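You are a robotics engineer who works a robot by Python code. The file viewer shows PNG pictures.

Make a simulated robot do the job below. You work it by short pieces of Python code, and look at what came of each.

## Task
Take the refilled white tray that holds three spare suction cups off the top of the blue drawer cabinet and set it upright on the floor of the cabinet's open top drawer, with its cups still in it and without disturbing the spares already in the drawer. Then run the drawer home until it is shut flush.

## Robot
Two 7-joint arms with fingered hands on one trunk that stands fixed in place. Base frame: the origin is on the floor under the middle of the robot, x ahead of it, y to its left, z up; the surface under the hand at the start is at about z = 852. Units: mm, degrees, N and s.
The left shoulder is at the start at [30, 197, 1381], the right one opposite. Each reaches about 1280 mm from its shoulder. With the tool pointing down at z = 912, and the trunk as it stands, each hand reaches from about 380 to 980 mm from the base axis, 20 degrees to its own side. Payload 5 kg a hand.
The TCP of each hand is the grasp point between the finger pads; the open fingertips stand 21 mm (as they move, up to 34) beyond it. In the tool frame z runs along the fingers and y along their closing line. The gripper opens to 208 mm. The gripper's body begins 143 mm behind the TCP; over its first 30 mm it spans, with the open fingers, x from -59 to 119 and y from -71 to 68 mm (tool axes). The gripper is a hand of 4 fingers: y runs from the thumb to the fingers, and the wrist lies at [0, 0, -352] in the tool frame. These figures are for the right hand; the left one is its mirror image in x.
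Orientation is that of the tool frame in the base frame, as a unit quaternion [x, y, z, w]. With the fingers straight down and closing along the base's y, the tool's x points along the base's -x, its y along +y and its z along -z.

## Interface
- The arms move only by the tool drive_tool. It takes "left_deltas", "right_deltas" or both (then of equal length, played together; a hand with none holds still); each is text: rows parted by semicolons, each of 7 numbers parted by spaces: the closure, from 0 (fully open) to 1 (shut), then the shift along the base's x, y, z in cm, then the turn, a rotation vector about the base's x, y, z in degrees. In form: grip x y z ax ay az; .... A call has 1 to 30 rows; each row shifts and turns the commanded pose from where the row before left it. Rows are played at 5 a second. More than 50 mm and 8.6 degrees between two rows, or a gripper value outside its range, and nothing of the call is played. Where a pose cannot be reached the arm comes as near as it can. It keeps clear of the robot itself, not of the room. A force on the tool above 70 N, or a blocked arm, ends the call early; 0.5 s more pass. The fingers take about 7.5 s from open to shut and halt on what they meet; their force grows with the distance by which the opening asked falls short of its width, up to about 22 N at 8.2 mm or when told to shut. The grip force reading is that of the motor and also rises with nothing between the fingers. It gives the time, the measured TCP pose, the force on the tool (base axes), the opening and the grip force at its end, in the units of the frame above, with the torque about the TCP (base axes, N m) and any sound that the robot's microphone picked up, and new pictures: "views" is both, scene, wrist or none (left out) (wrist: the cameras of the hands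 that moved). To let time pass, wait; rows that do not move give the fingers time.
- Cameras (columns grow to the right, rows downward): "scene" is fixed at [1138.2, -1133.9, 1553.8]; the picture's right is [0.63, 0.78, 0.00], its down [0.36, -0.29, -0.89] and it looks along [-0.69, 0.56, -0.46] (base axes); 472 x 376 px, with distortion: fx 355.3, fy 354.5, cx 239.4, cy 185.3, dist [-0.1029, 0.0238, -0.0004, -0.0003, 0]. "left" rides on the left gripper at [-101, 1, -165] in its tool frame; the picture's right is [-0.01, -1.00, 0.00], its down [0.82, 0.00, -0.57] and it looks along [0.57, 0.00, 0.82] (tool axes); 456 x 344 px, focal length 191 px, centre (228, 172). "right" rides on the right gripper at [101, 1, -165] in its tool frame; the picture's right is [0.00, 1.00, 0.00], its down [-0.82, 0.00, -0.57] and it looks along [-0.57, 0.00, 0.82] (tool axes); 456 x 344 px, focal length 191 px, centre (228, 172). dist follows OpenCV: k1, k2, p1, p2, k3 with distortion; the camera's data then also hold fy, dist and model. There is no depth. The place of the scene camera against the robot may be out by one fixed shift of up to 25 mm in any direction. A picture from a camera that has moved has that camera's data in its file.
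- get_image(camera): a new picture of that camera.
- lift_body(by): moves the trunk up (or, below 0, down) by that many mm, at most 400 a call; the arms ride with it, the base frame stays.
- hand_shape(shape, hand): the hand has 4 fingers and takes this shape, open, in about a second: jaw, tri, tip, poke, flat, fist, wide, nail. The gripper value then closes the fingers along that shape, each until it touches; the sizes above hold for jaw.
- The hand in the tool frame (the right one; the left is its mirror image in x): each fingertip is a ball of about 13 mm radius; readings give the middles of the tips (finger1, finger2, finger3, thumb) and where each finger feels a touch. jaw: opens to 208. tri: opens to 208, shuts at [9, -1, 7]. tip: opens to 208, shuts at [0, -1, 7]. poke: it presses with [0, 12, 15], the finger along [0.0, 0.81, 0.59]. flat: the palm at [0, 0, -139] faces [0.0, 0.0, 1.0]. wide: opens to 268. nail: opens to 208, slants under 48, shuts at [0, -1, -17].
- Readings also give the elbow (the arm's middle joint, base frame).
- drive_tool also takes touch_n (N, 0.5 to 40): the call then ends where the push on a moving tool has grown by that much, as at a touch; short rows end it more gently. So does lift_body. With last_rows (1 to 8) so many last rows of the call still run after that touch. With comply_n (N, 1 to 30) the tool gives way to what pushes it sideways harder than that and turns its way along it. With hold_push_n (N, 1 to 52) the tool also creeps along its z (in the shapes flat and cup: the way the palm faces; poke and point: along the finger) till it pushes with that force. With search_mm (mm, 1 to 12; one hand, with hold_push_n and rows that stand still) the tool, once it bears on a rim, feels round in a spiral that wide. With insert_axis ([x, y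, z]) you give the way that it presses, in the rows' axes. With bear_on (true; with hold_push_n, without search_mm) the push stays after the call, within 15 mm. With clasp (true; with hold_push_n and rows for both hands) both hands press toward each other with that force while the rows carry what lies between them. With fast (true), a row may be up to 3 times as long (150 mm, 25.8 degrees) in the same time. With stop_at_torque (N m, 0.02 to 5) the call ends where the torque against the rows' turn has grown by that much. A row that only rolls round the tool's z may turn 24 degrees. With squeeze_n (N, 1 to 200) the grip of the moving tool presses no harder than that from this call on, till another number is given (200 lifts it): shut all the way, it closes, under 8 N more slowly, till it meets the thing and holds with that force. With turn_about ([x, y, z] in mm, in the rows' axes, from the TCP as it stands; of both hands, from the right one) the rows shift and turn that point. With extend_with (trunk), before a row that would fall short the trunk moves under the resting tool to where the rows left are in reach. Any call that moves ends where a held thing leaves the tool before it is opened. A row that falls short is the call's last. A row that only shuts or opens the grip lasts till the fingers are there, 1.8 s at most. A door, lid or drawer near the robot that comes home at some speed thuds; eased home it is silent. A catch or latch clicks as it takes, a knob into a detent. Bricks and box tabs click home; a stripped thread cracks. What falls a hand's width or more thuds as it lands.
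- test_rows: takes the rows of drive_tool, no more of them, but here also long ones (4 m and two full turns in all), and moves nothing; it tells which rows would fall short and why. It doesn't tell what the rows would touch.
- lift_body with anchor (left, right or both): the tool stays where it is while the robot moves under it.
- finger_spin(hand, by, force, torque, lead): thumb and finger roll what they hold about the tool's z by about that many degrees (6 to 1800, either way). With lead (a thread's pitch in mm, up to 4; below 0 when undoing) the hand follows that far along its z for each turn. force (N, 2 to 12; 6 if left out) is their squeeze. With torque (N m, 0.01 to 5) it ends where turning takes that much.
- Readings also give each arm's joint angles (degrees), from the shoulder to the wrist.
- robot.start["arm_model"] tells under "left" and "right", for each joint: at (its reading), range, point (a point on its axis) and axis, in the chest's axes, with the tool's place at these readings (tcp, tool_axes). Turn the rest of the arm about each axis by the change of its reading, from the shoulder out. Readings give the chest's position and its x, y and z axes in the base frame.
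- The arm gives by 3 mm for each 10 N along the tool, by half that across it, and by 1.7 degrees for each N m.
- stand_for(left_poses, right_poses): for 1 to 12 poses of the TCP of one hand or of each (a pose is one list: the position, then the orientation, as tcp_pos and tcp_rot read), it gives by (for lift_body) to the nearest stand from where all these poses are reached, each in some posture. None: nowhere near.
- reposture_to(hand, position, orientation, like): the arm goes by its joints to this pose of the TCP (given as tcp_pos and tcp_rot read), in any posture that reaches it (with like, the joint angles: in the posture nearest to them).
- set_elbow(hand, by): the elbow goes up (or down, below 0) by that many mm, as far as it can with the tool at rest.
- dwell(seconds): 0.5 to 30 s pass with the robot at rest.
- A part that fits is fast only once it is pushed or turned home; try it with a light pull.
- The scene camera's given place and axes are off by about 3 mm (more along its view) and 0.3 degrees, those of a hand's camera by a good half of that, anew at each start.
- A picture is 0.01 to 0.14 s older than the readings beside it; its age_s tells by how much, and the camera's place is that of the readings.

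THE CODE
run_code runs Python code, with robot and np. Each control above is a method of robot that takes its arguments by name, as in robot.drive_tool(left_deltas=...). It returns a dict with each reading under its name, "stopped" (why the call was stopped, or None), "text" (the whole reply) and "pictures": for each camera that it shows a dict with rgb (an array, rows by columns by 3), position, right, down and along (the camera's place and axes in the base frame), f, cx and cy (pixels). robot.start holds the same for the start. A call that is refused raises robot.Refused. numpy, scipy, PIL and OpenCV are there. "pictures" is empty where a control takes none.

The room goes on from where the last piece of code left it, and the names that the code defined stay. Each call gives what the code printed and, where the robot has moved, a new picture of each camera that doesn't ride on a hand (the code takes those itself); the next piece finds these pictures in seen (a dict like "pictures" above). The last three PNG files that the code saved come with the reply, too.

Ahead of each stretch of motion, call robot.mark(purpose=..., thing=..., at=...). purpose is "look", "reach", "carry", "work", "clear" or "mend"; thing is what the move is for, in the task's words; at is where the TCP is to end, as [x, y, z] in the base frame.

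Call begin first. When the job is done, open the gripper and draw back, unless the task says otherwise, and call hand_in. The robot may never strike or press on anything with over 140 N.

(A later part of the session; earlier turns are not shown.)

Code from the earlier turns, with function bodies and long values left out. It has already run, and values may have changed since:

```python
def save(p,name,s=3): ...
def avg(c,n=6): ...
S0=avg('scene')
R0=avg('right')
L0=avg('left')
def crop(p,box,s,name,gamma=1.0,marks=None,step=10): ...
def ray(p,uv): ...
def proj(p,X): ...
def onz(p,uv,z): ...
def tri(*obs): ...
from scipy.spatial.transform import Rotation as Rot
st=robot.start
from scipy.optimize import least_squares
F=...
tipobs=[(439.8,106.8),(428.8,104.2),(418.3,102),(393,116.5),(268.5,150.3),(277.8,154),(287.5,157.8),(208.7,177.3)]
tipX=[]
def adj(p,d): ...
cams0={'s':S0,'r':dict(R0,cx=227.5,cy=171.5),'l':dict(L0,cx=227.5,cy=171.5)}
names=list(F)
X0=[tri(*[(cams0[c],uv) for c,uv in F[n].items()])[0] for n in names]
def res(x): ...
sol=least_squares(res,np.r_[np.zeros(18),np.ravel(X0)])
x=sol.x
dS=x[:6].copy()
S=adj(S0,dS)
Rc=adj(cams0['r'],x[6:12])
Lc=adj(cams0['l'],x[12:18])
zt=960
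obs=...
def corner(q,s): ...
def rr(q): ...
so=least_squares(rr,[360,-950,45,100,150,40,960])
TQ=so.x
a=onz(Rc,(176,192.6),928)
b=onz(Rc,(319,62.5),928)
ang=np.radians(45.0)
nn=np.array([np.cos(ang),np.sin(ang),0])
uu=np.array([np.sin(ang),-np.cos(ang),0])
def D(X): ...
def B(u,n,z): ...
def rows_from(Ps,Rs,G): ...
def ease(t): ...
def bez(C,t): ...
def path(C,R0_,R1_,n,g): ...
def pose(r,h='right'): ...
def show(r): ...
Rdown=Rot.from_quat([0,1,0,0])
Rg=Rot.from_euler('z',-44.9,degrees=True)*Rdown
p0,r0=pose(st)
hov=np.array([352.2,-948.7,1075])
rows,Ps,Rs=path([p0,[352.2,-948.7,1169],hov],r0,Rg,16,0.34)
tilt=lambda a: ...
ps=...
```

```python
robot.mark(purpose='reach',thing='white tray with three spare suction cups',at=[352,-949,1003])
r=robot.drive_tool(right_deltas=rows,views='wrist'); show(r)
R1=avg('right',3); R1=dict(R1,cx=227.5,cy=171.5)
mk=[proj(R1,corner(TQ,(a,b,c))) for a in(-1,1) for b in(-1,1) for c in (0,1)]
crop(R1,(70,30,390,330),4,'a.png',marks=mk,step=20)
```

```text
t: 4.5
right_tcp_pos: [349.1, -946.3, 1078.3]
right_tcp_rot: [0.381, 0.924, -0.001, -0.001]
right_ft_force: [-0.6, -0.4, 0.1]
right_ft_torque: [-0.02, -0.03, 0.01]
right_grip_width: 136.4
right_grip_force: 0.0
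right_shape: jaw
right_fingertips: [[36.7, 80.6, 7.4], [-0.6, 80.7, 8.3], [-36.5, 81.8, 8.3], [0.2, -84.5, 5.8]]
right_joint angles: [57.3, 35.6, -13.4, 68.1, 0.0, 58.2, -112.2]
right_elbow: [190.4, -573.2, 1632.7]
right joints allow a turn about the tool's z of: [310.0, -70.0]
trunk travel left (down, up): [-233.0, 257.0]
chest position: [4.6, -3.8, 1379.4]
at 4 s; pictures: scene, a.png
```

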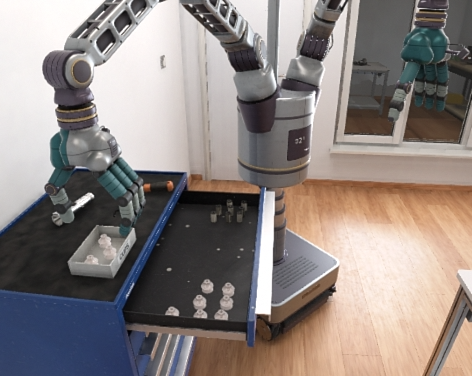

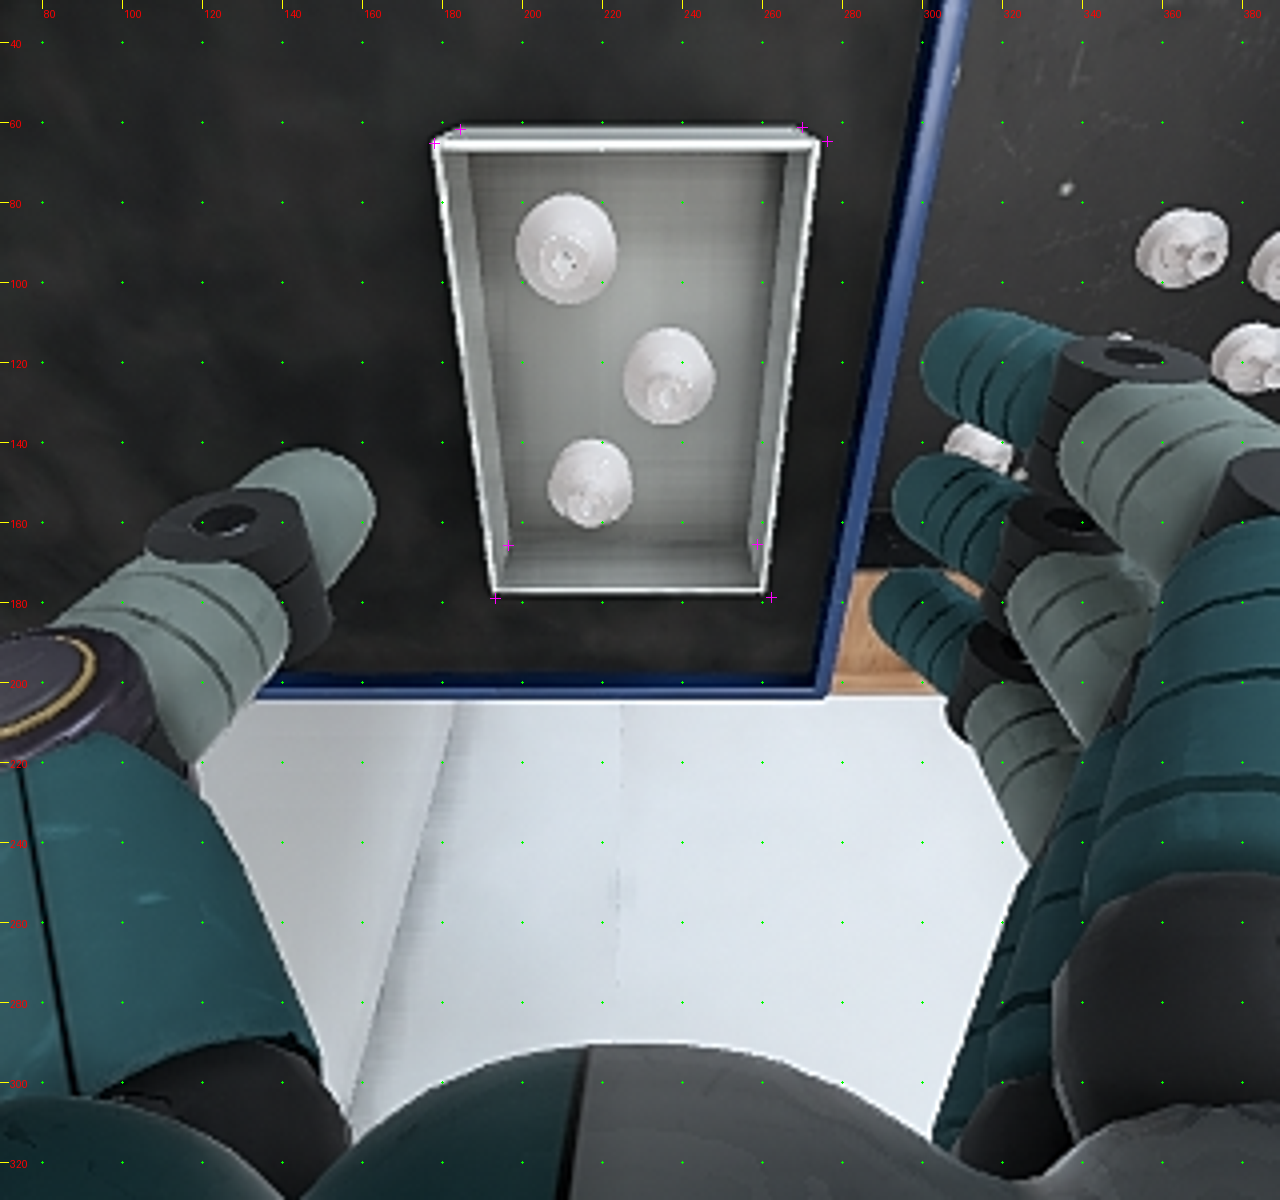

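```python
p,q=pose(r)
tg=B(919.5,-421.7,990)
rows,_,_=path([p,tg],q,Rg,7,0.38)
r=robot.drive_tool(right_deltas=rows,views='wrist'); show(r)
print(D(pose(r)[0]))
save(r['pictures']['right'],'a.png',2)
crop(avg('scene',2),(20,150,200,320),6,'b.png')
```

```text
t: 6.3
right_tcp_pos: [354.2, -951.7, 990.5]
right_tcp_rot: [0.386, 0.923, -0.001, 0.0]
right_ft_force: [0.1, 0.3, 0.1]
right_ft_torque: [0.02, -0.01, 0.03]
right_grip_width: 126.7
right_grip_force: 0.1
right_shape: jaw
right_fingertips: [[37.2, 77.0, 8.3], [-0.4, 77.5, 7.8], [-37.1, 76.9, 7.6], [0.4, -79.6, 5.8]]
right_joint angles: [59.2, 42.4, -12.3, 66.8, 0.9, 52.7, -112.0]
right_elbow: [202.9, -596.0, 1578.9]
right joints allow a turn about the tool's z of: [310.0, -80.0]
trunk travel left (down, up): [-233.0, 257.0]
chest position: [4.7, -4.0, 1379.4]
[ 923.4 -422.5  990.5]
at 6 s; pictures: scene, a.png, b.png
```

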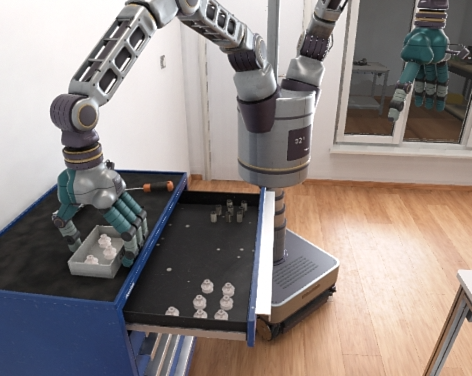

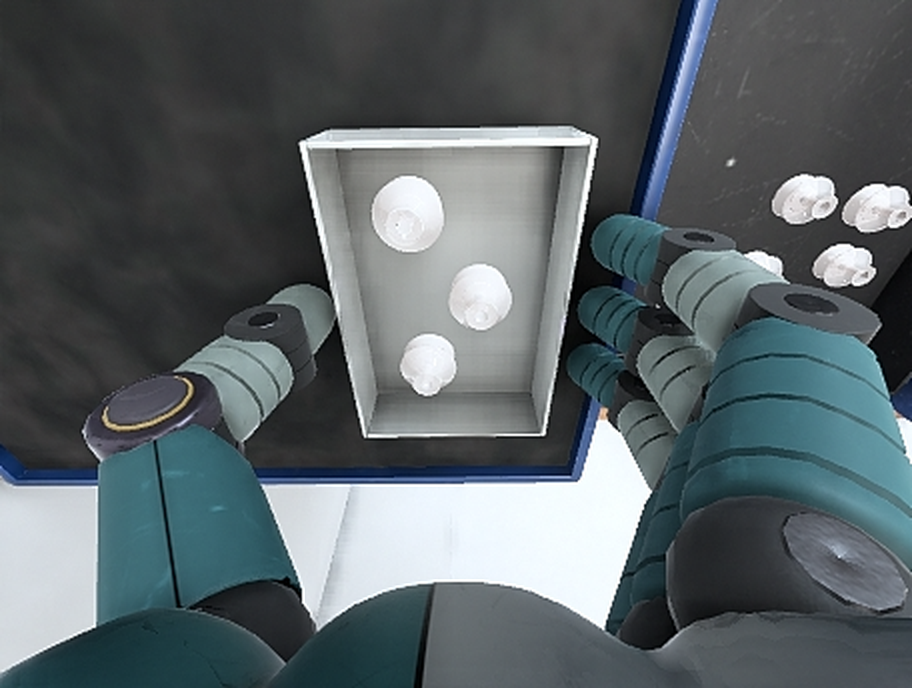

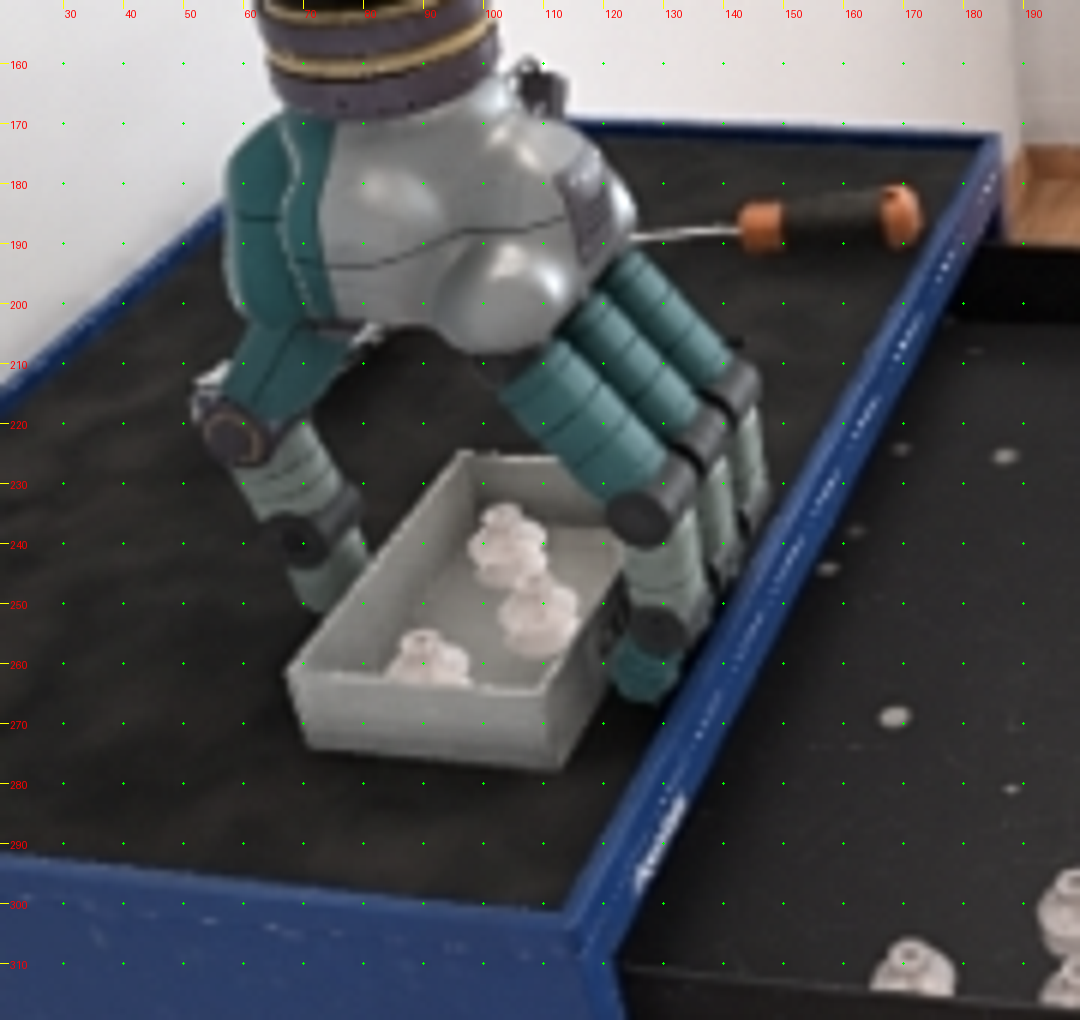

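```python
r=robot.drive_tool(right_deltas='0.6 0 0 0 0 0 0',squeeze_n=14,views='wrist'); show(r)
save(r['pictures']['right'],'a.png',2); Gp=r['pictures']['right']
```

```text
t: 7.5
right_tcp_pos: [354.2, -951.6, 990.3]
right_tcp_rot: [0.385, 0.923, 0.0, 0.001]
right_ft_force: [-0.4, -0.5, -0.5]
right_mean force: [-0.21, -0.09, 0.13]
right_ft_torque: [0.02, -0.01, 0.02]
right_grip_width: 105.0
right_grip_force: 14.0
right_shape: jaw
right_fingertips: [[36.8, 65.3, 8.7], [0.1, 64.9, 8.3], [-36.7, 65.4, 8.0], [-0.2, -68.9, 5.8]]
right_touch: [[36.7, 54.5, 8.5], [0.4, 54.0, 8.5], [-36.9, 54.9, 7.9], [0.2, -56.0, 5.6]]
right_joint angles: [59.2, 42.4, -12.3, 66.9, 0.9, 52.7, -112.1]
right_elbow: [202.9, -596.0, 1578.9]
right joints allow a turn about the tool's z of: [310.0, -80.0]
trunk travel left (down, up): [-233.0, 257.0]
chest position: [4.7, -4.1, 1379.3]
at 8 s; pictures: scene, a.png
```

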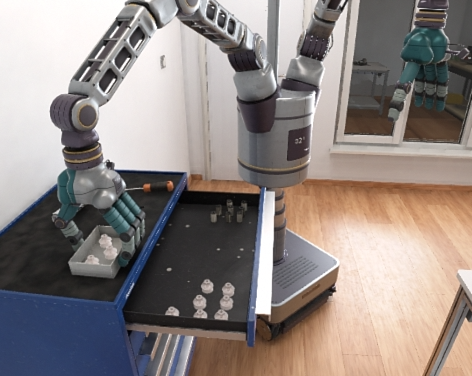

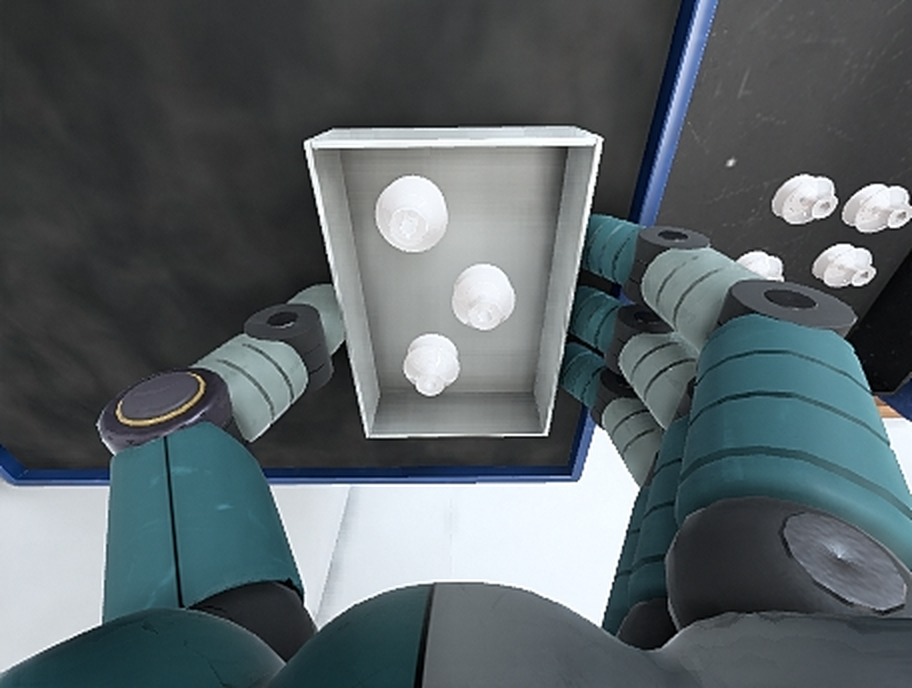

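```python
p,q=pose(r)
C=[p,p+[0,0,75],p+[0,0,75],B(735,-176,1075),B(735,-176,1075),B(735,-176,900)]
rows,Ps,_=path(C,q,Rg,25,0.6)
for X in Ps: print(D(X))
ok=all(D(X)[2]>1020 or D(X)[1]>-215 or D(X)[1]<-412 for X in Ps); print(ok)
t=robot.test_rows(right_deltas=rows)['text']; print(t)
if ok and t.startswith('every'):
    robot.mark(purpose='carry',thing='white tray with three spare suction cups',at=[float(v) for v in B(735,-176,883).round()])
    r=robot.drive_tool(right_deltas=rows,views='wrist'); show(r); print(D(pose(r)[0]))
    save(r['pictures']['right'],'a.png',2)
    crop(avg('scene',2),(110,150,290,350),6,'b.png')
```

```text
[ 923.3 -422.4  990.3]
[ 923.3 -422.4  992.5]
[ 923.3 -422.4  998.8]
[ 923.  -422.  1008.8]
[ 921.5 -420.1 1022. ]
[ 916.3 -413.3 1036. ]
[ 906.6 -400.6 1046.4]
[ 894.2 -384.3 1053.2]
[ 880.2 -366.  1057.7]
[ 865.1 -346.2 1060.5]
[ 849.1 -325.3 1062.1]
[ 832.5 -303.6 1062.4]
[ 815.7 -281.5 1061.4]
[ 798.7 -259.4 1058.5]
[ 782.2 -237.7 1053.3]
[ 766.5 -217.2 1044.4]
[ 753.  -199.6 1030.4]
[ 743.6 -187.2 1010.8]
[ 738.6 -180.7  988.9]
[ 736.3 -177.7  967.7]
[ 735.4 -176.6  948.5]
[ 735.1 -176.1  932. ]
[ 735.  -176.   918.6]
[ 735.  -176.   908.5]
[ 735.  -176.   902.2]
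[ 735. -176.  900.]
True
every row is in reach
right fingertips at the last pose, as now bent (base frame): [[414.0, -570.0, 891.0], [440.0, -596.0, 891.0], [466.0, -623.0, 891.0], [346.0, -692.0, 893.0]]
t: 12.8
right_tcp_pos: [393.9, -644.6, 899.1]
right_tcp_rot: [0.381, 0.924, 0.002, -0.001]
right_ft_force: [0.7, 0.3, -1.2]
right_ft_torque: [-0.02, -0.03, 0.0]
right_grip_width: 104.8
right_grip_force: 13.7
right_shape: jaw
right_fingertips: [[37.6, 63.6, 7.6], [0.4, 63.4, 8.2], [-36.7, 65.4, 8.0], [-0.2, -68.9, 5.8]]
right_touch: [[36.7, 54.2, 8.1], [-0.1, 53.7, 8.1], [-36.5, 54.5, 7.5], [-0.7, -55.8, 5.4]]
right_joint angles: [39.2, 34.4, -16.0, 112.1, -9.9, 18.9, -87.4]
right_elbow: [257.0, -514.6, 1661.2]
right joints allow a turn about the tool's z of: [320.0, -130.0]
trunk travel left (down, up): [-233.0, 257.0]
chest position: [5.5, -3.7, 1378.7]
[ 734.3 -177.3  899.1]
at 13 s; pictures: scene, a.png, b.png
```

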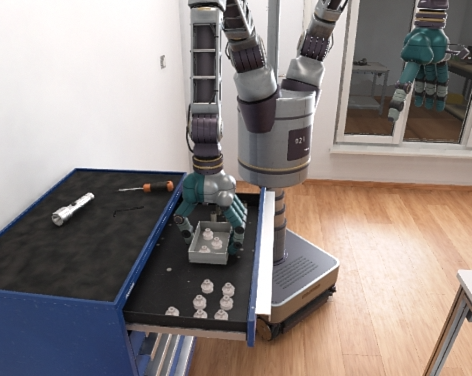

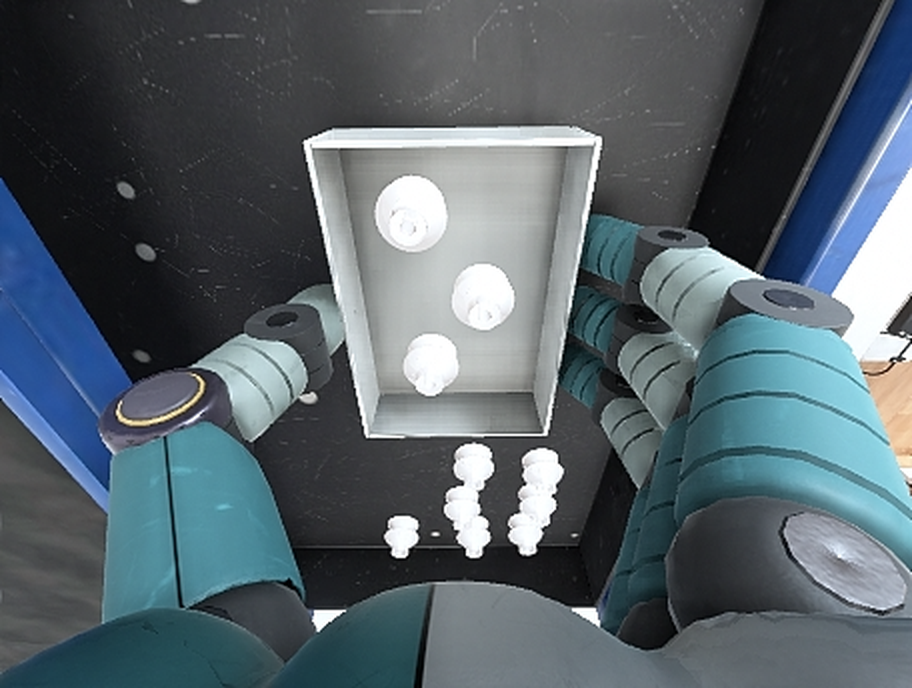

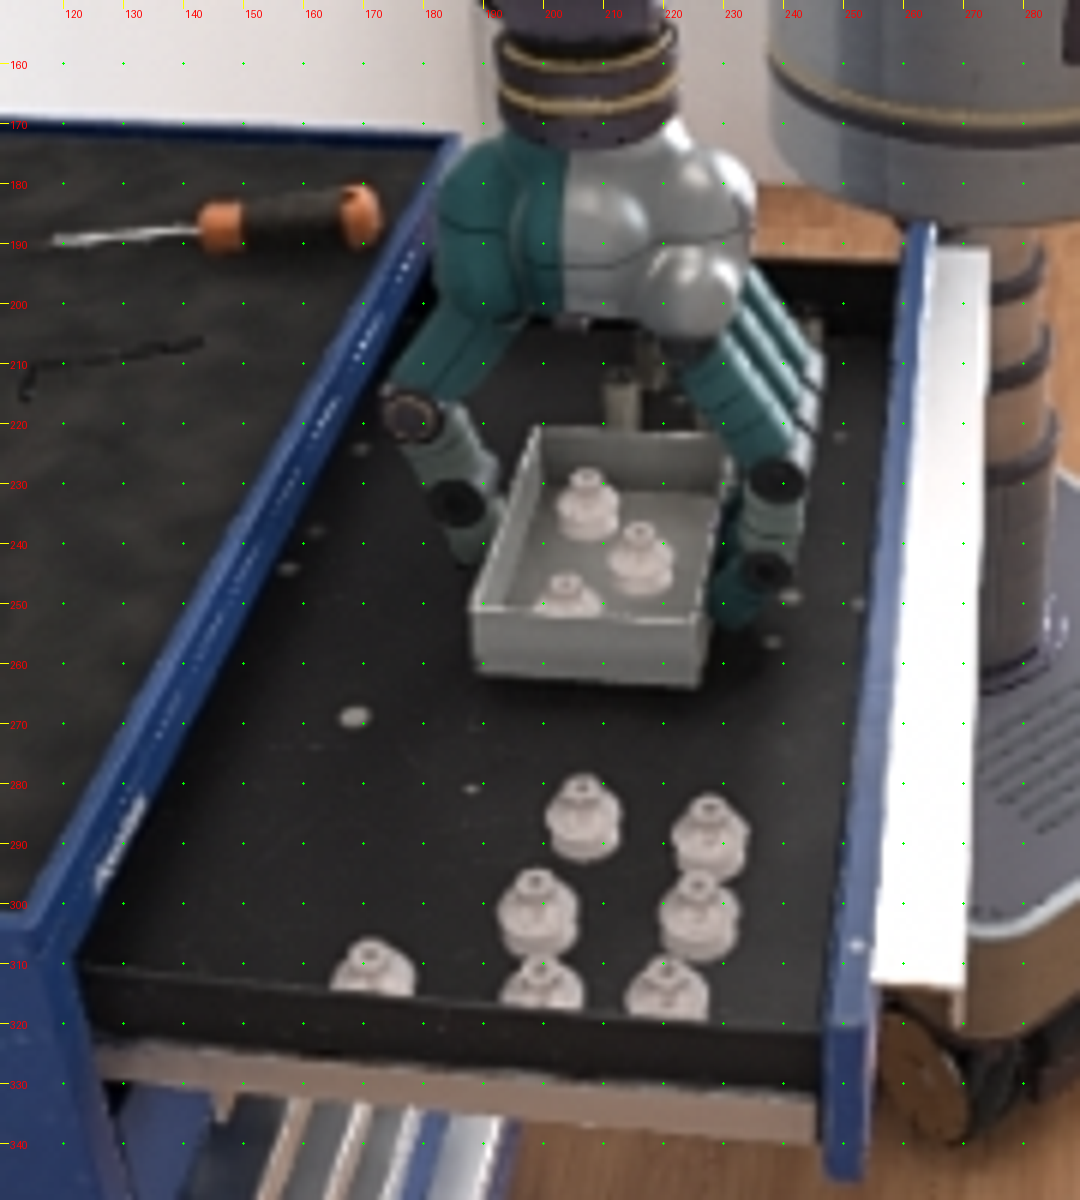

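```python
rows='; '.join('0.6 0 0 %.2f 0 0 0'%(-d/10) for d in [4,4,3,2,2,2,1.5,1.5,1.5])
r=robot.drive_tool(right_deltas=rows,touch_n=3,views='wrist'); show(r); print(D(pose(r)[0]))
save(r['pictures']['right'],'a.png',2)
```

```text
t: 15.1
right_tcp_pos: [394.4, -642.0, 881.8]
right_tcp_rot: [0.381, 0.924, 0.002, -0.001]
right_ft_force: [-0.5, -0.6, 0.8]
right_ft_torque: [0.0, -0.03, -0.01]
right_grip_width: 104.8
right_grip_force: 14.0
right_shape: jaw
right_fingertips: [[37.6, 63.6, 7.6], [0.4, 63.4, 8.2], [-36.7, 65.4, 8.0], [-0.2, -68.9, 5.8]]
right_touch: [[36.5, 54.0, 8.2], [-0.1, 54.4, 8.6], [-36.4, 54.0, 8.0], [0.6, -56.1, 5.9]]
right_joint angles: [39.9, 36.2, -15.6, 111.7, -9.9, 17.4, -87.4]
right_elbow: [264.9, -520.0, 1649.2]
right joints allow a turn about the tool's z of: [330.0, -130.0]
trunk travel left (down, up): [-233.0, 257.0]
chest position: [5.4, -3.6, 1378.7]
stopped in row 9 (right hand): the force on the tool changed by as much as was asked; the commanded pose now lies on the row's line, as far along as the tool got
[ 732.8 -175.1  881.8]
at 15 s; pictures: scene, a.png
```

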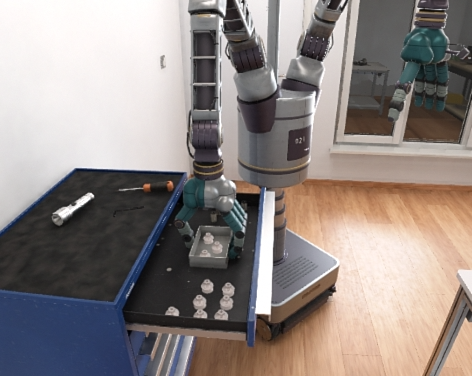

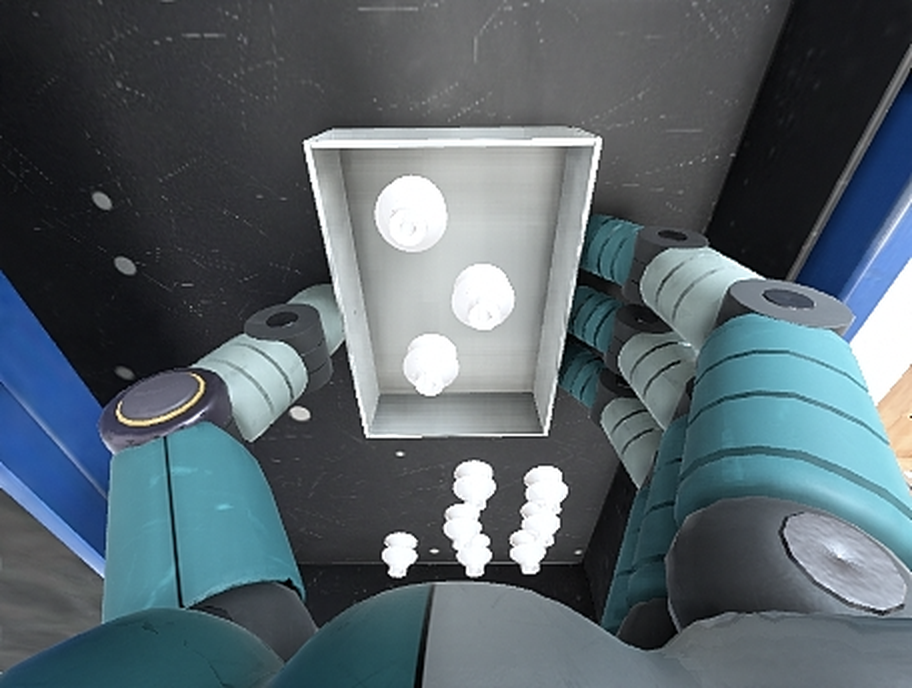

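```python
def onu(p,uv,u):
    o,v=ray(p,uv); return D(o+v*(u-o@uu)/(v@uu))
print('lip',onu(S,(270,313.8),1040.6),onu(S,(269.6,320.5),1040.6),'front',onu(S,(254,320),1065),onu(S,(253.3,346),1065))
print('lip far',onu(Lc,(308,188.5),461),onu(Lc,(306,185),461))
crop(S0,(235,295,285,355),16,'a.png',step=5)
p,q=pose(r)
TH=55
Rp=tilt(-TH)
tipT=np.array([0,63,8.])
pre=B(751,10.5+13+30,919)-Rp.apply(tipT); print(D(pre))
def path2(C,R0_,R1_,n,g,s0,s1):
    _,Ps,_=path(C,R0_,R1_,n,0)
    t=np.linspace(0,1,n+1); k=ease(np.clip((t-s0)/(s1-s0),0,1))
    rv=(R1_*R0_.inv()).as_rotvec(); Rs=[Rot.from_rotvec(rv*a)*R0_ for a in k]
    return rows_from(Ps,Rs,g),Ps,Rs
C=[p,p+[0,0,150],p+[0,0,170],B(751,40,1090),pre+B(0,45,40),pre]
N=24
rows2,Ps,Rs=path2(C,q,Rp,N,[0.38]*10+[0.52]*(N-10),0.25,0.95)
for X,R in zip(Ps,Rs): print(D(X),D(X+R.apply([0,77,8])),D(X+R.apply([0,100,-30])),D(X+R.apply([0,-80,6])))
d=-nn*33.5
print(robot.test_rows(right_deltas=rows2+'; 0.52 %.2f %.2f 0 0 0 0'%(d[0],d[1]))['text'])
```

```text
lip [1040.6   10.3  928. ] [1040.6   10.3  906.3] front [1065.   -23.9  931.9] [1065.   -23.7  844.7]
lip far [461.   14.2 930.6] [461.   16.3 913.7]
[751.1  23.9 975.2]
[ 732.8 -175.1  881.8] [732.6 -98.1 874. ] [732.6 -75.2 912.1] [ 733.1 -255.1  875.6]
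[ 732.8 -175.1  883.8] [732.6 -98.1 876. ] [732.6 -75.2 914. ] [ 733.1 -255.1  877.5]
[ 732.8 -175.1  889.4] [732.6 -98.1 881.6] [732.6 -75.2 919.7] [ 733.1 -255.1  883.1]
[ 732.8 -175.1  898.4] [732.6 -98.  890.6] [732.6 -75.1 928.7] [ 733.1 -255.   892.1]
[ 732.9 -174.9  910.4] [732.6 -97.9 902.6] [732.6 -75.  940.6] [ 733.1 -254.9  904.1]
[ 732.9 -174.6  925. ] [732.6 -97.5 917.2] [732.7 -74.6 955.3] [ 733.1 -254.5  918.8]
[ 733.  -173.5  942. ] [732.7 -96.5 934.2] [732.8 -73.6 972.3] [ 733.2 -253.5  935.8]
[ 733.2 -171.1  960.8] [732.9 -94.1 952.3] [733.  -70.9 990.2] [ 733.4 -251.1  955.4]
[ 733.6 -165.9  980.9] [733.3 -89.3 970.2] [ 733.4  -65.  1007.4] [ 733.8 -246.1  977.6]
[ 734.4 -156.4 1000.6] [734.1 -80.3 986.6] [ 734.2  -54.4 1022.7] [ 734.6 -236.6 1000.9]
[ 735.6 -141.4 1018. ] [735.4 -66.2 999.7] [ 735.4  -38.3 1034.3] [ 735.9 -221.5 1022.8]
[ 737.2 -121.9 1031.2] [ 737.   -48.1 1007.9] [ 737.   -17.9 1040.5] [ 737.5 -201.5 1041.4]
[ 739.   -99.7 1040.2] [ 738.8  -27.9 1011.4] [ 738.8    4.7 1041.7] [ 739.3 -178.3 1056.4]
[ 740.9  -76.4 1045.6] [ 740.7   -7.1 1011. ] [ 740.7   27.8 1038.5] [ 741.1 -153.4 1068.1]
[ 742.8  -52.9 1047.8] [ 742.6   13.2 1007.5] [ 742.6   50.3 1032. ] [ 743.  -127.7 1076.8]
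[ 744.6  -30.  1047.2] [ 744.4   32.4 1001.4] [ 744.4   71.5 1022.5] [ 744.9 -102.  1082.5]
[ 746.4   -8.3 1043.7] [746.2  50.  992.8] [ 746.1   90.7 1010.6] [ 746.6  -77.1 1084.9]
[ 748.    11.2 1037.2] [747.8  65.3 981.7] [747.8 107.3 996.2] [ 748.2  -54.  1083.8]
[ 749.4   27.3 1027.2] [749.2  77.  967.9] [749.1 120.  979.2] [ 749.5  -34.4 1078.5]
[ 750.4   37.1 1013.5] [750.2  82.9 951.1] [750.2 126.5 959.6] [ 750.6  -21.1 1068.8]
[750.9  38.5 999.1] [750.8  80.8 934.3] [750.7 124.8 940.4] [ 751.1  -16.6 1057.4]
[751.1  34.4 987.9] [750.9  74.1 921.4] [750.9 118.3 925.8] [ 751.2  -18.3 1048.4]
[751.1  29.2 980.6] [751.   67.3 913.2] [750.9 111.6 916.4] [ 751.2  -22.  1042.4]
[751.1  25.4 976.5] [751.   63.  908.9] [750.9 107.3 911.8] [ 751.2  -25.4 1038.6]
[751.1  23.9 975.2] [751.   61.5 907.5] [750.9 105.9 910.5] [ 751.2  -26.9 1037.3]
every row is in reach
right fingertips at the last pose, as now bent (base frame): [[306.0, -705.0, 918.0], [332.0, -731.0, 918.0], [359.0, -756.0, 917.0], [280.0, -783.0, 1029.0]]
at 15 s; pictures: scene, a.png
```

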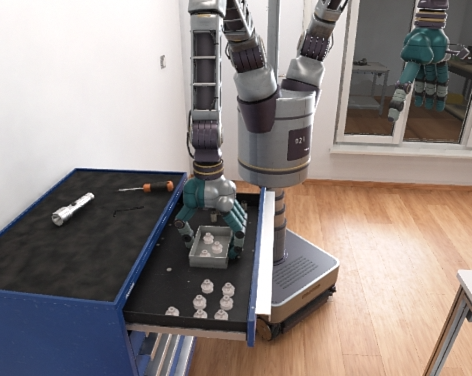

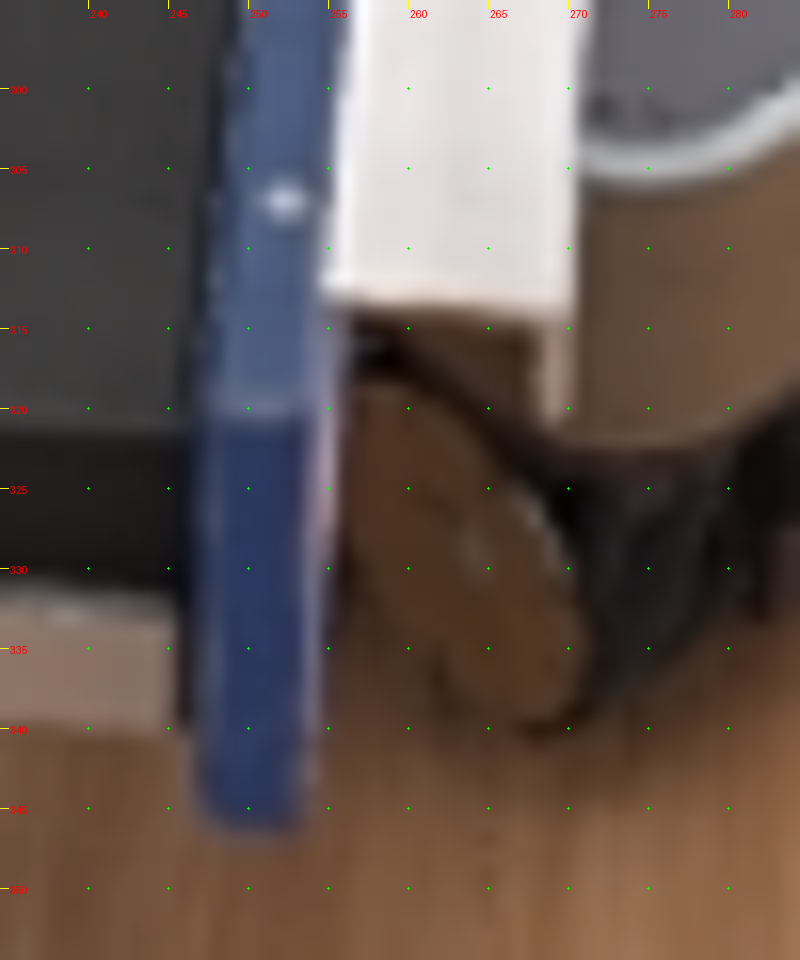

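```python
robot.mark(purpose='clear',thing='white tray with three spare suction cups',at=[float(v) for v in p.round()])
r=robot.drive_tool(right_deltas='0.38 0 0 0 0 0 0'); show(r)
if r['right_grip_width']>122 and not r['stopped']:
    robot.mark(purpose='reach',thing='top drawer',at=[float(v) for v in pre.round()])
    r=robot.drive_tool(right_deltas=rows2,squeeze_n=200,views='wrist'); show(r)
    p,q=pose(r); print([D(p+q.apply(t)) for t in r['right_fingertips']])
    save(r['pictures']['right'],'a.png',2)
    S2=avg('scene',3); crop(S2,(110,130,370,350),5,'b.png',gamma=.8)
```

```text
t: 16.5
right_tcp_pos: [394.0, -641.8, 882.2]
right_tcp_rot: [0.381, 0.924, 0.002, -0.001]
right_ft_force: [-0.4, 0.4, -0.3]
right_mean force: [-0.1, -0.06, 0.29]
right_ft_torque: [0.02, 0.02, 0.0]
right_grip_width: 127.9
right_grip_force: 0.0
right_shape: jaw
right_fingertips: [[37.2, 76.6, 8.9], [0.5, 77.1, 9.7], [-36.9, 76.7, 8.9], [0.2, -78.9, 6.0]]
right_joint angles: [39.8, 36.2, -15.7, 111.8, -10.0, 17.3, -87.3]
right_elbow: [263.3, -519.4, 1646.7]
right joints allow a turn about the tool's z of: [330.0, -130.0]
trunk travel left (down, up): [-233.0, 257.0]
chest position: [5.4, -3.6, 1378.7]
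t: 21.8
right_tcp_pos: [546.3, -513.7, 975.1]
right_tcp_rot: [0.337, 0.819, -0.43, -0.176]
right_ft_force: [-0.2, -0.3, 0.0]
right_ft_torque: [-0.01, -0.04, 0.08]
right_grip_width: 99.3
right_grip_force: 0.1
right_shape: jaw
right_fingertips: [[36.7, 63.3, 8.9], [0.4, 62.6, 9.4], [-37.6, 63.4, 8.7], [0.1, -64.3, 6.1]]
right_joint angles: [-9.3, 69.4, -37.0, 82.0, -29.9, 70.5, -34.2]
right_elbow: [487.6, -198.1, 1523.2]
right joints allow a turn about the tool's z of: [70.0, -150.0]
trunk travel left (down, up): [-233.0, 257.0]
chest position: [5.1, -0.8, 1378.8]
[array([712.8,  51.5, 917.9]), array([749.1,  50.9, 918.3]), array([787.1,  52.1, 918. ]), array([ 749.6,  -18.5, 1024.5])]
at 22 s; pictures: scene, a.png, b.png
```

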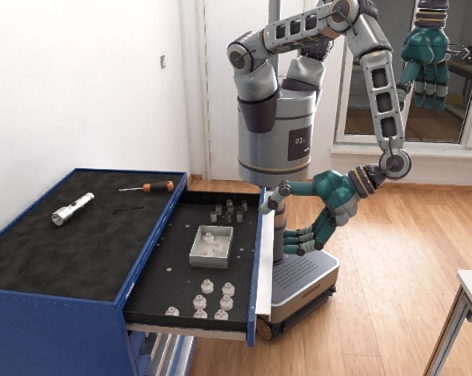

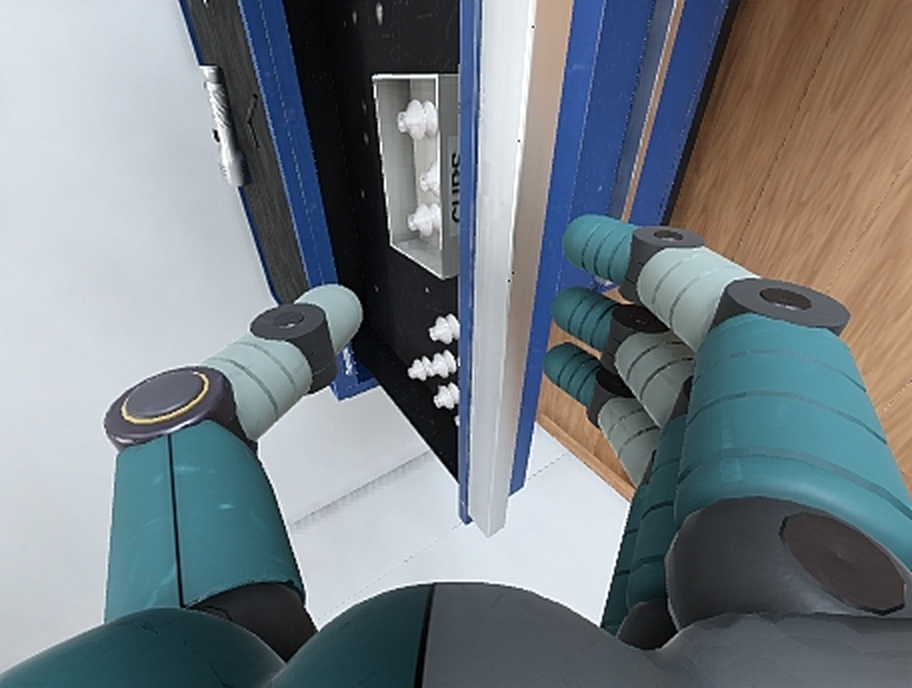

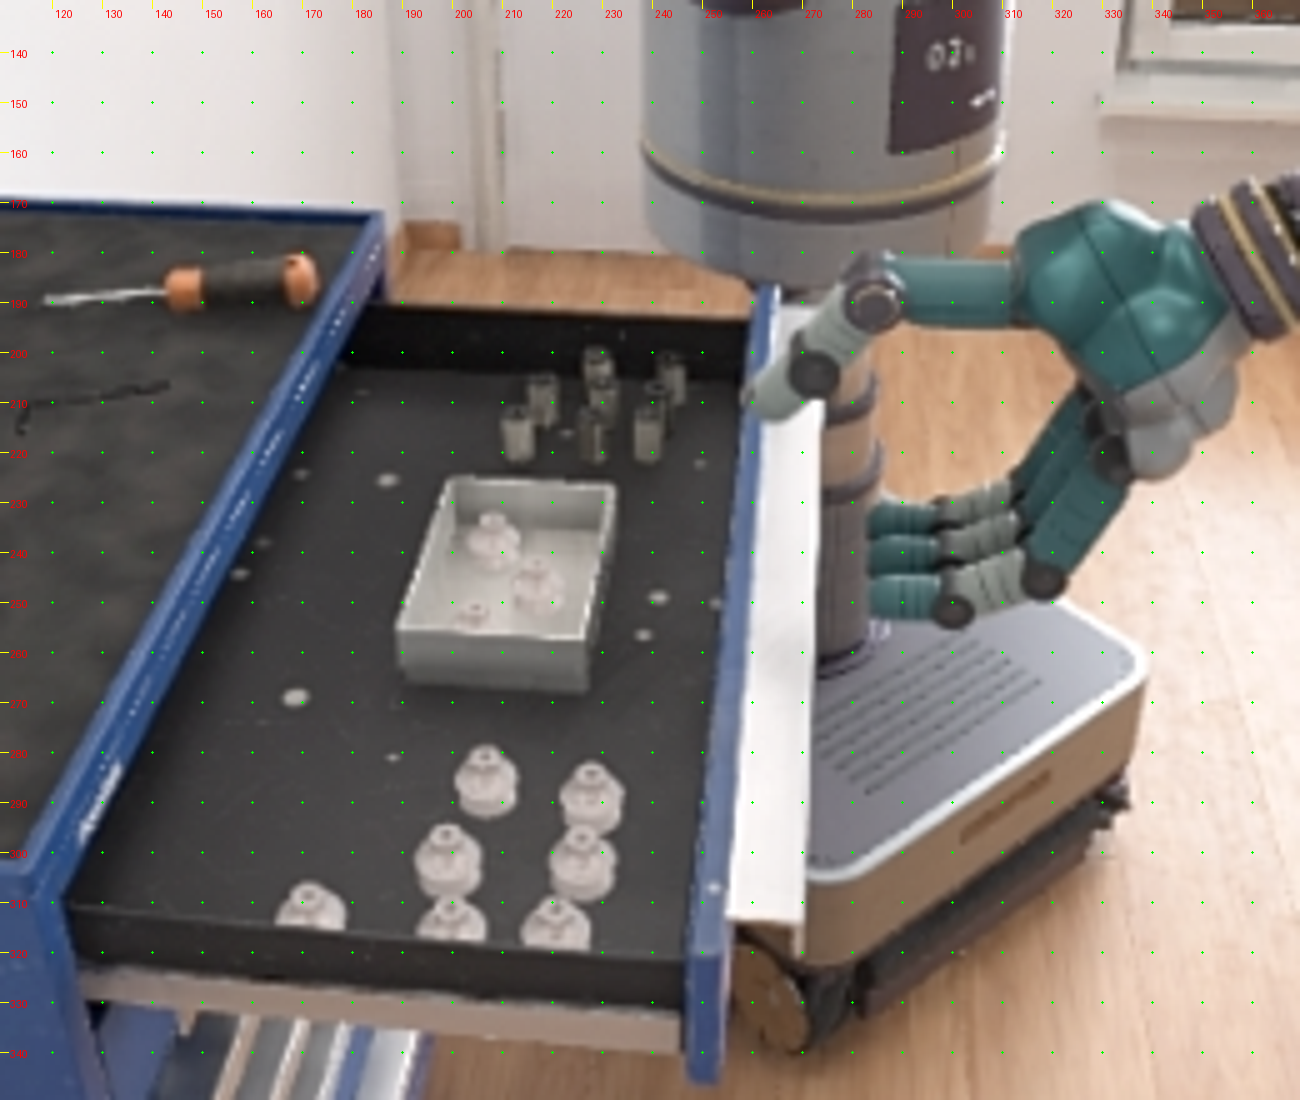

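```python
def push(steps,g=0.52,dz=0,du=0):
    T=sum(steps)
    return '; '.join('%.2f %.3f %.3f %.3f 0 0 0'%(g,*(B(du*s/T,-s,dz*s/T)/10)) for s in steps)
robot.mark(purpose='work',thing='top drawer',at=[float(v) for v in (p-nn*328).round()])
r=robot.drive_tool(right_deltas=push([3]+[5]*10,dz=0.5),touch_n=25,views='wrist'); show(r)
p,q=pose(r); print([D(p+q.apply(t)) for t in r['right_fingertips']], D(np.array(r['right_ft_force'])))
save(r['pictures']['right'],'a.png',2)
S2=avg('scene',3); crop(S2,(110,130,370,350),5,'b.png',gamma=.8)
```

```text
t: 24.5
right_tcp_pos: [512.4, -548.7, 976.4]
right_tcp_rot: [0.338, 0.822, -0.424, -0.174]
right_ft_force: [2.9, 2.7, 0.1]
right_ft_torque: [0.22, -0.18, -0.04]
right_grip_width: 99.9
right_grip_force: 0.1
right_shape: jaw
right_fingertips: [[36.4, 64.1, 8.2], [-0.1, 63.0, 8.2], [-37.6, 63.4, 8.7], [0.1, -64.3, 6.1]]
right_touch: [[39.7, 60.4, 19.6], [2.8, 58.7, 19.9], [-37.0, 56.3, 17.8], -]
right_joint angles: [-8.7, 66.9, -39.4, 88.0, -31.2, 64.8, -34.5]
right_elbow: [482.9, -213.1, 1539.3]
right joints allow a turn about the tool's z of: [110.0, -150.0]
trunk travel left (down, up): [-233.0, 257.0]
chest position: [5.9, -0.1, 1377.9]
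[array([713.8,   4.6, 919.4]), array([750.3,   4.2, 920.3]), array([787.8,   4.2, 919.7]), array([ 750.4,  -67.9, 1025.2])] [0.1 4.  0.1]
at 24 s; pictures: scene, a.png, b.png
```

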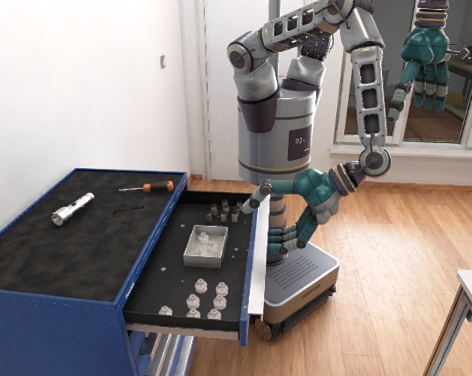

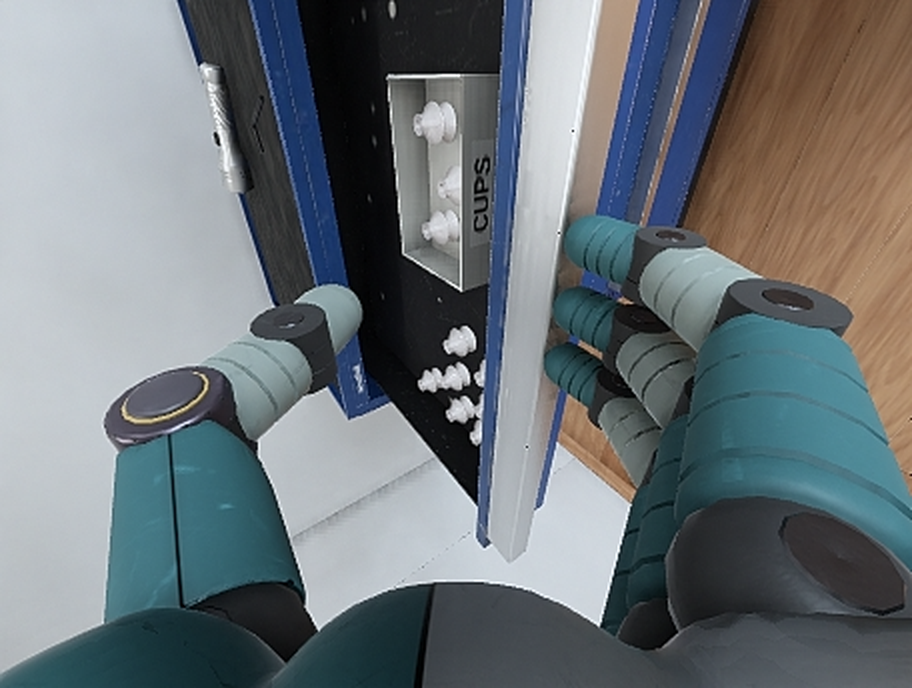

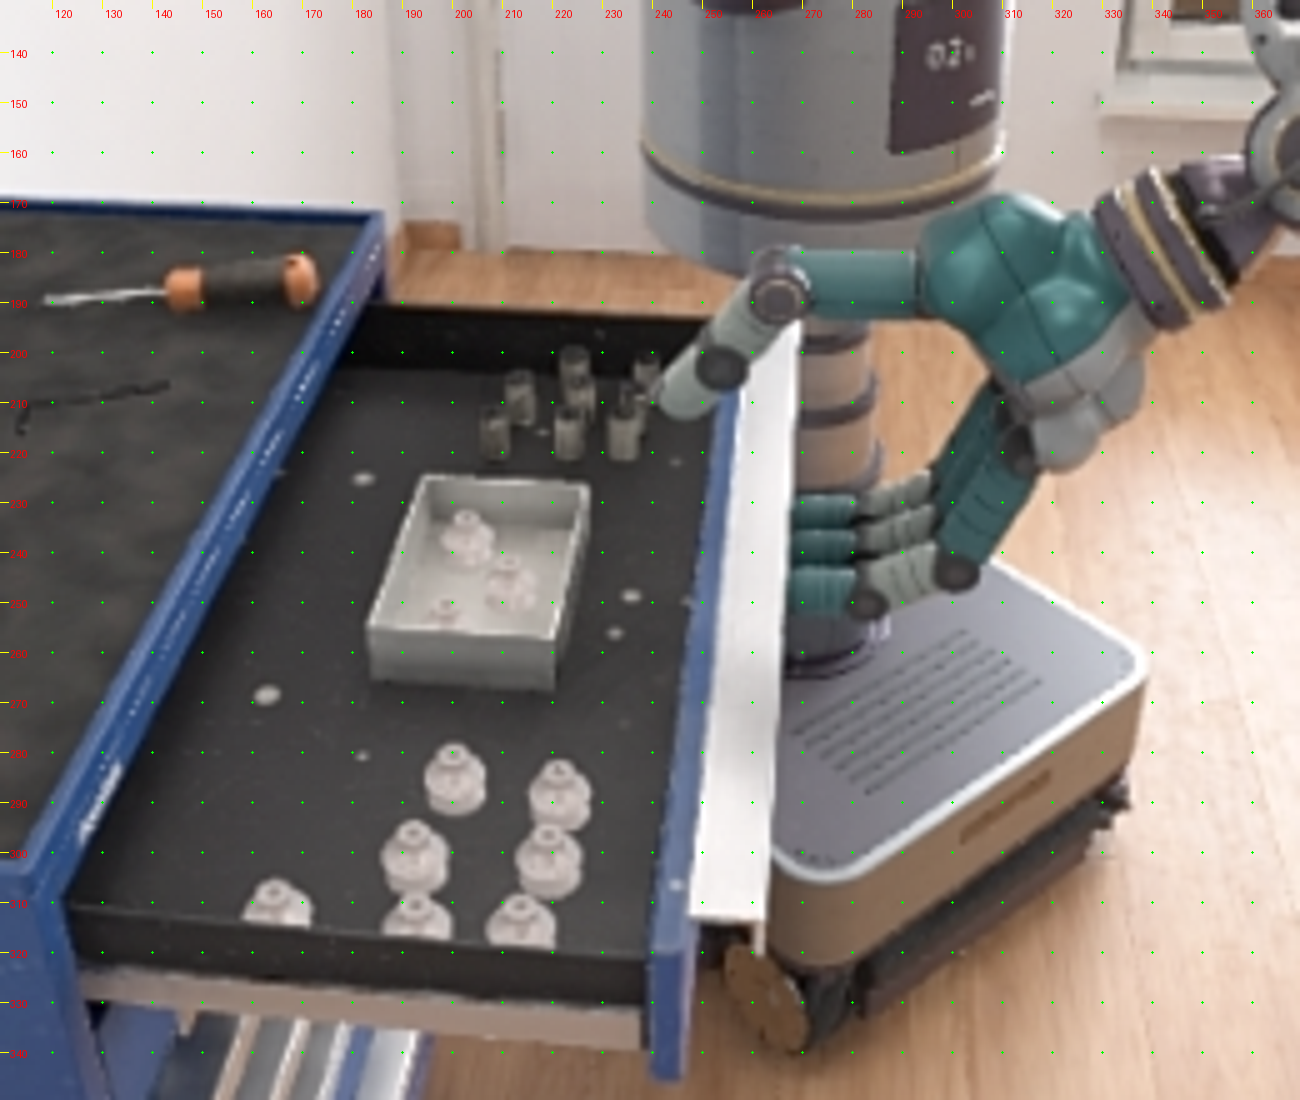

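```python
steps=[2,4,7,10,12]+[14]*12+[12,10,7,4,2]; print(sum(steps))
r=robot.drive_tool(right_deltas=push(steps,dz=-1.5),views='wrist'); show(r)
p,q=pose(r); print([D(p+q.apply(t)) for t in r['right_fingertips']], D(np.array(r['right_ft_force'])))
save(r['pictures']['right'],'a.png',2)
S2=avg('scene',3); crop(S2,(90,150,290,360),6,'b.png',gamma=.8)
```

```text
238
t: 29.3
right_tcp_pos: [345.0, -717.9, 973.8]
right_tcp_rot: [0.339, 0.822, -0.424, -0.174]
right_ft_force: [3.8, 3.9, 1.4]
right_ft_torque: [0.23, -0.21, -0.13]
right_grip_width: 99.8
right_grip_force: 0.0
right_shape: jaw
right_fingertips: [[37.4, 63.0, 8.9], [0.2, 63.3, 9.1], [-36.8, 62.3, 8.2], [0.1, -64.3, 6.1]]
right_touch: [[39.0, 60.7, 23.0], [-0.4, 55.9, 18.9], [-36.8, 55.7, 17.6], -]
right_joint angles: [0.1, 61.1, -49.0, 104.2, -42.9, 43.4, -33.8]
right_elbow: [460.7, -298.2, 1565.2]
right joints allow a turn about the tool's z of: [280.0, -150.0]
trunk travel left (down, up): [-233.0, 257.0]
chest position: [4.6, -2.1, 1379.8]
[array([ 714.2, -234.5,  917.3]), array([ 751.4, -234.4,  917. ]), array([ 788.3, -234.1,  918.4]), array([ 751.6, -306. , 1022.6])] [-0.1  5.4  1.4]
at 29 s; pictures: scene, a.png, b.png
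```

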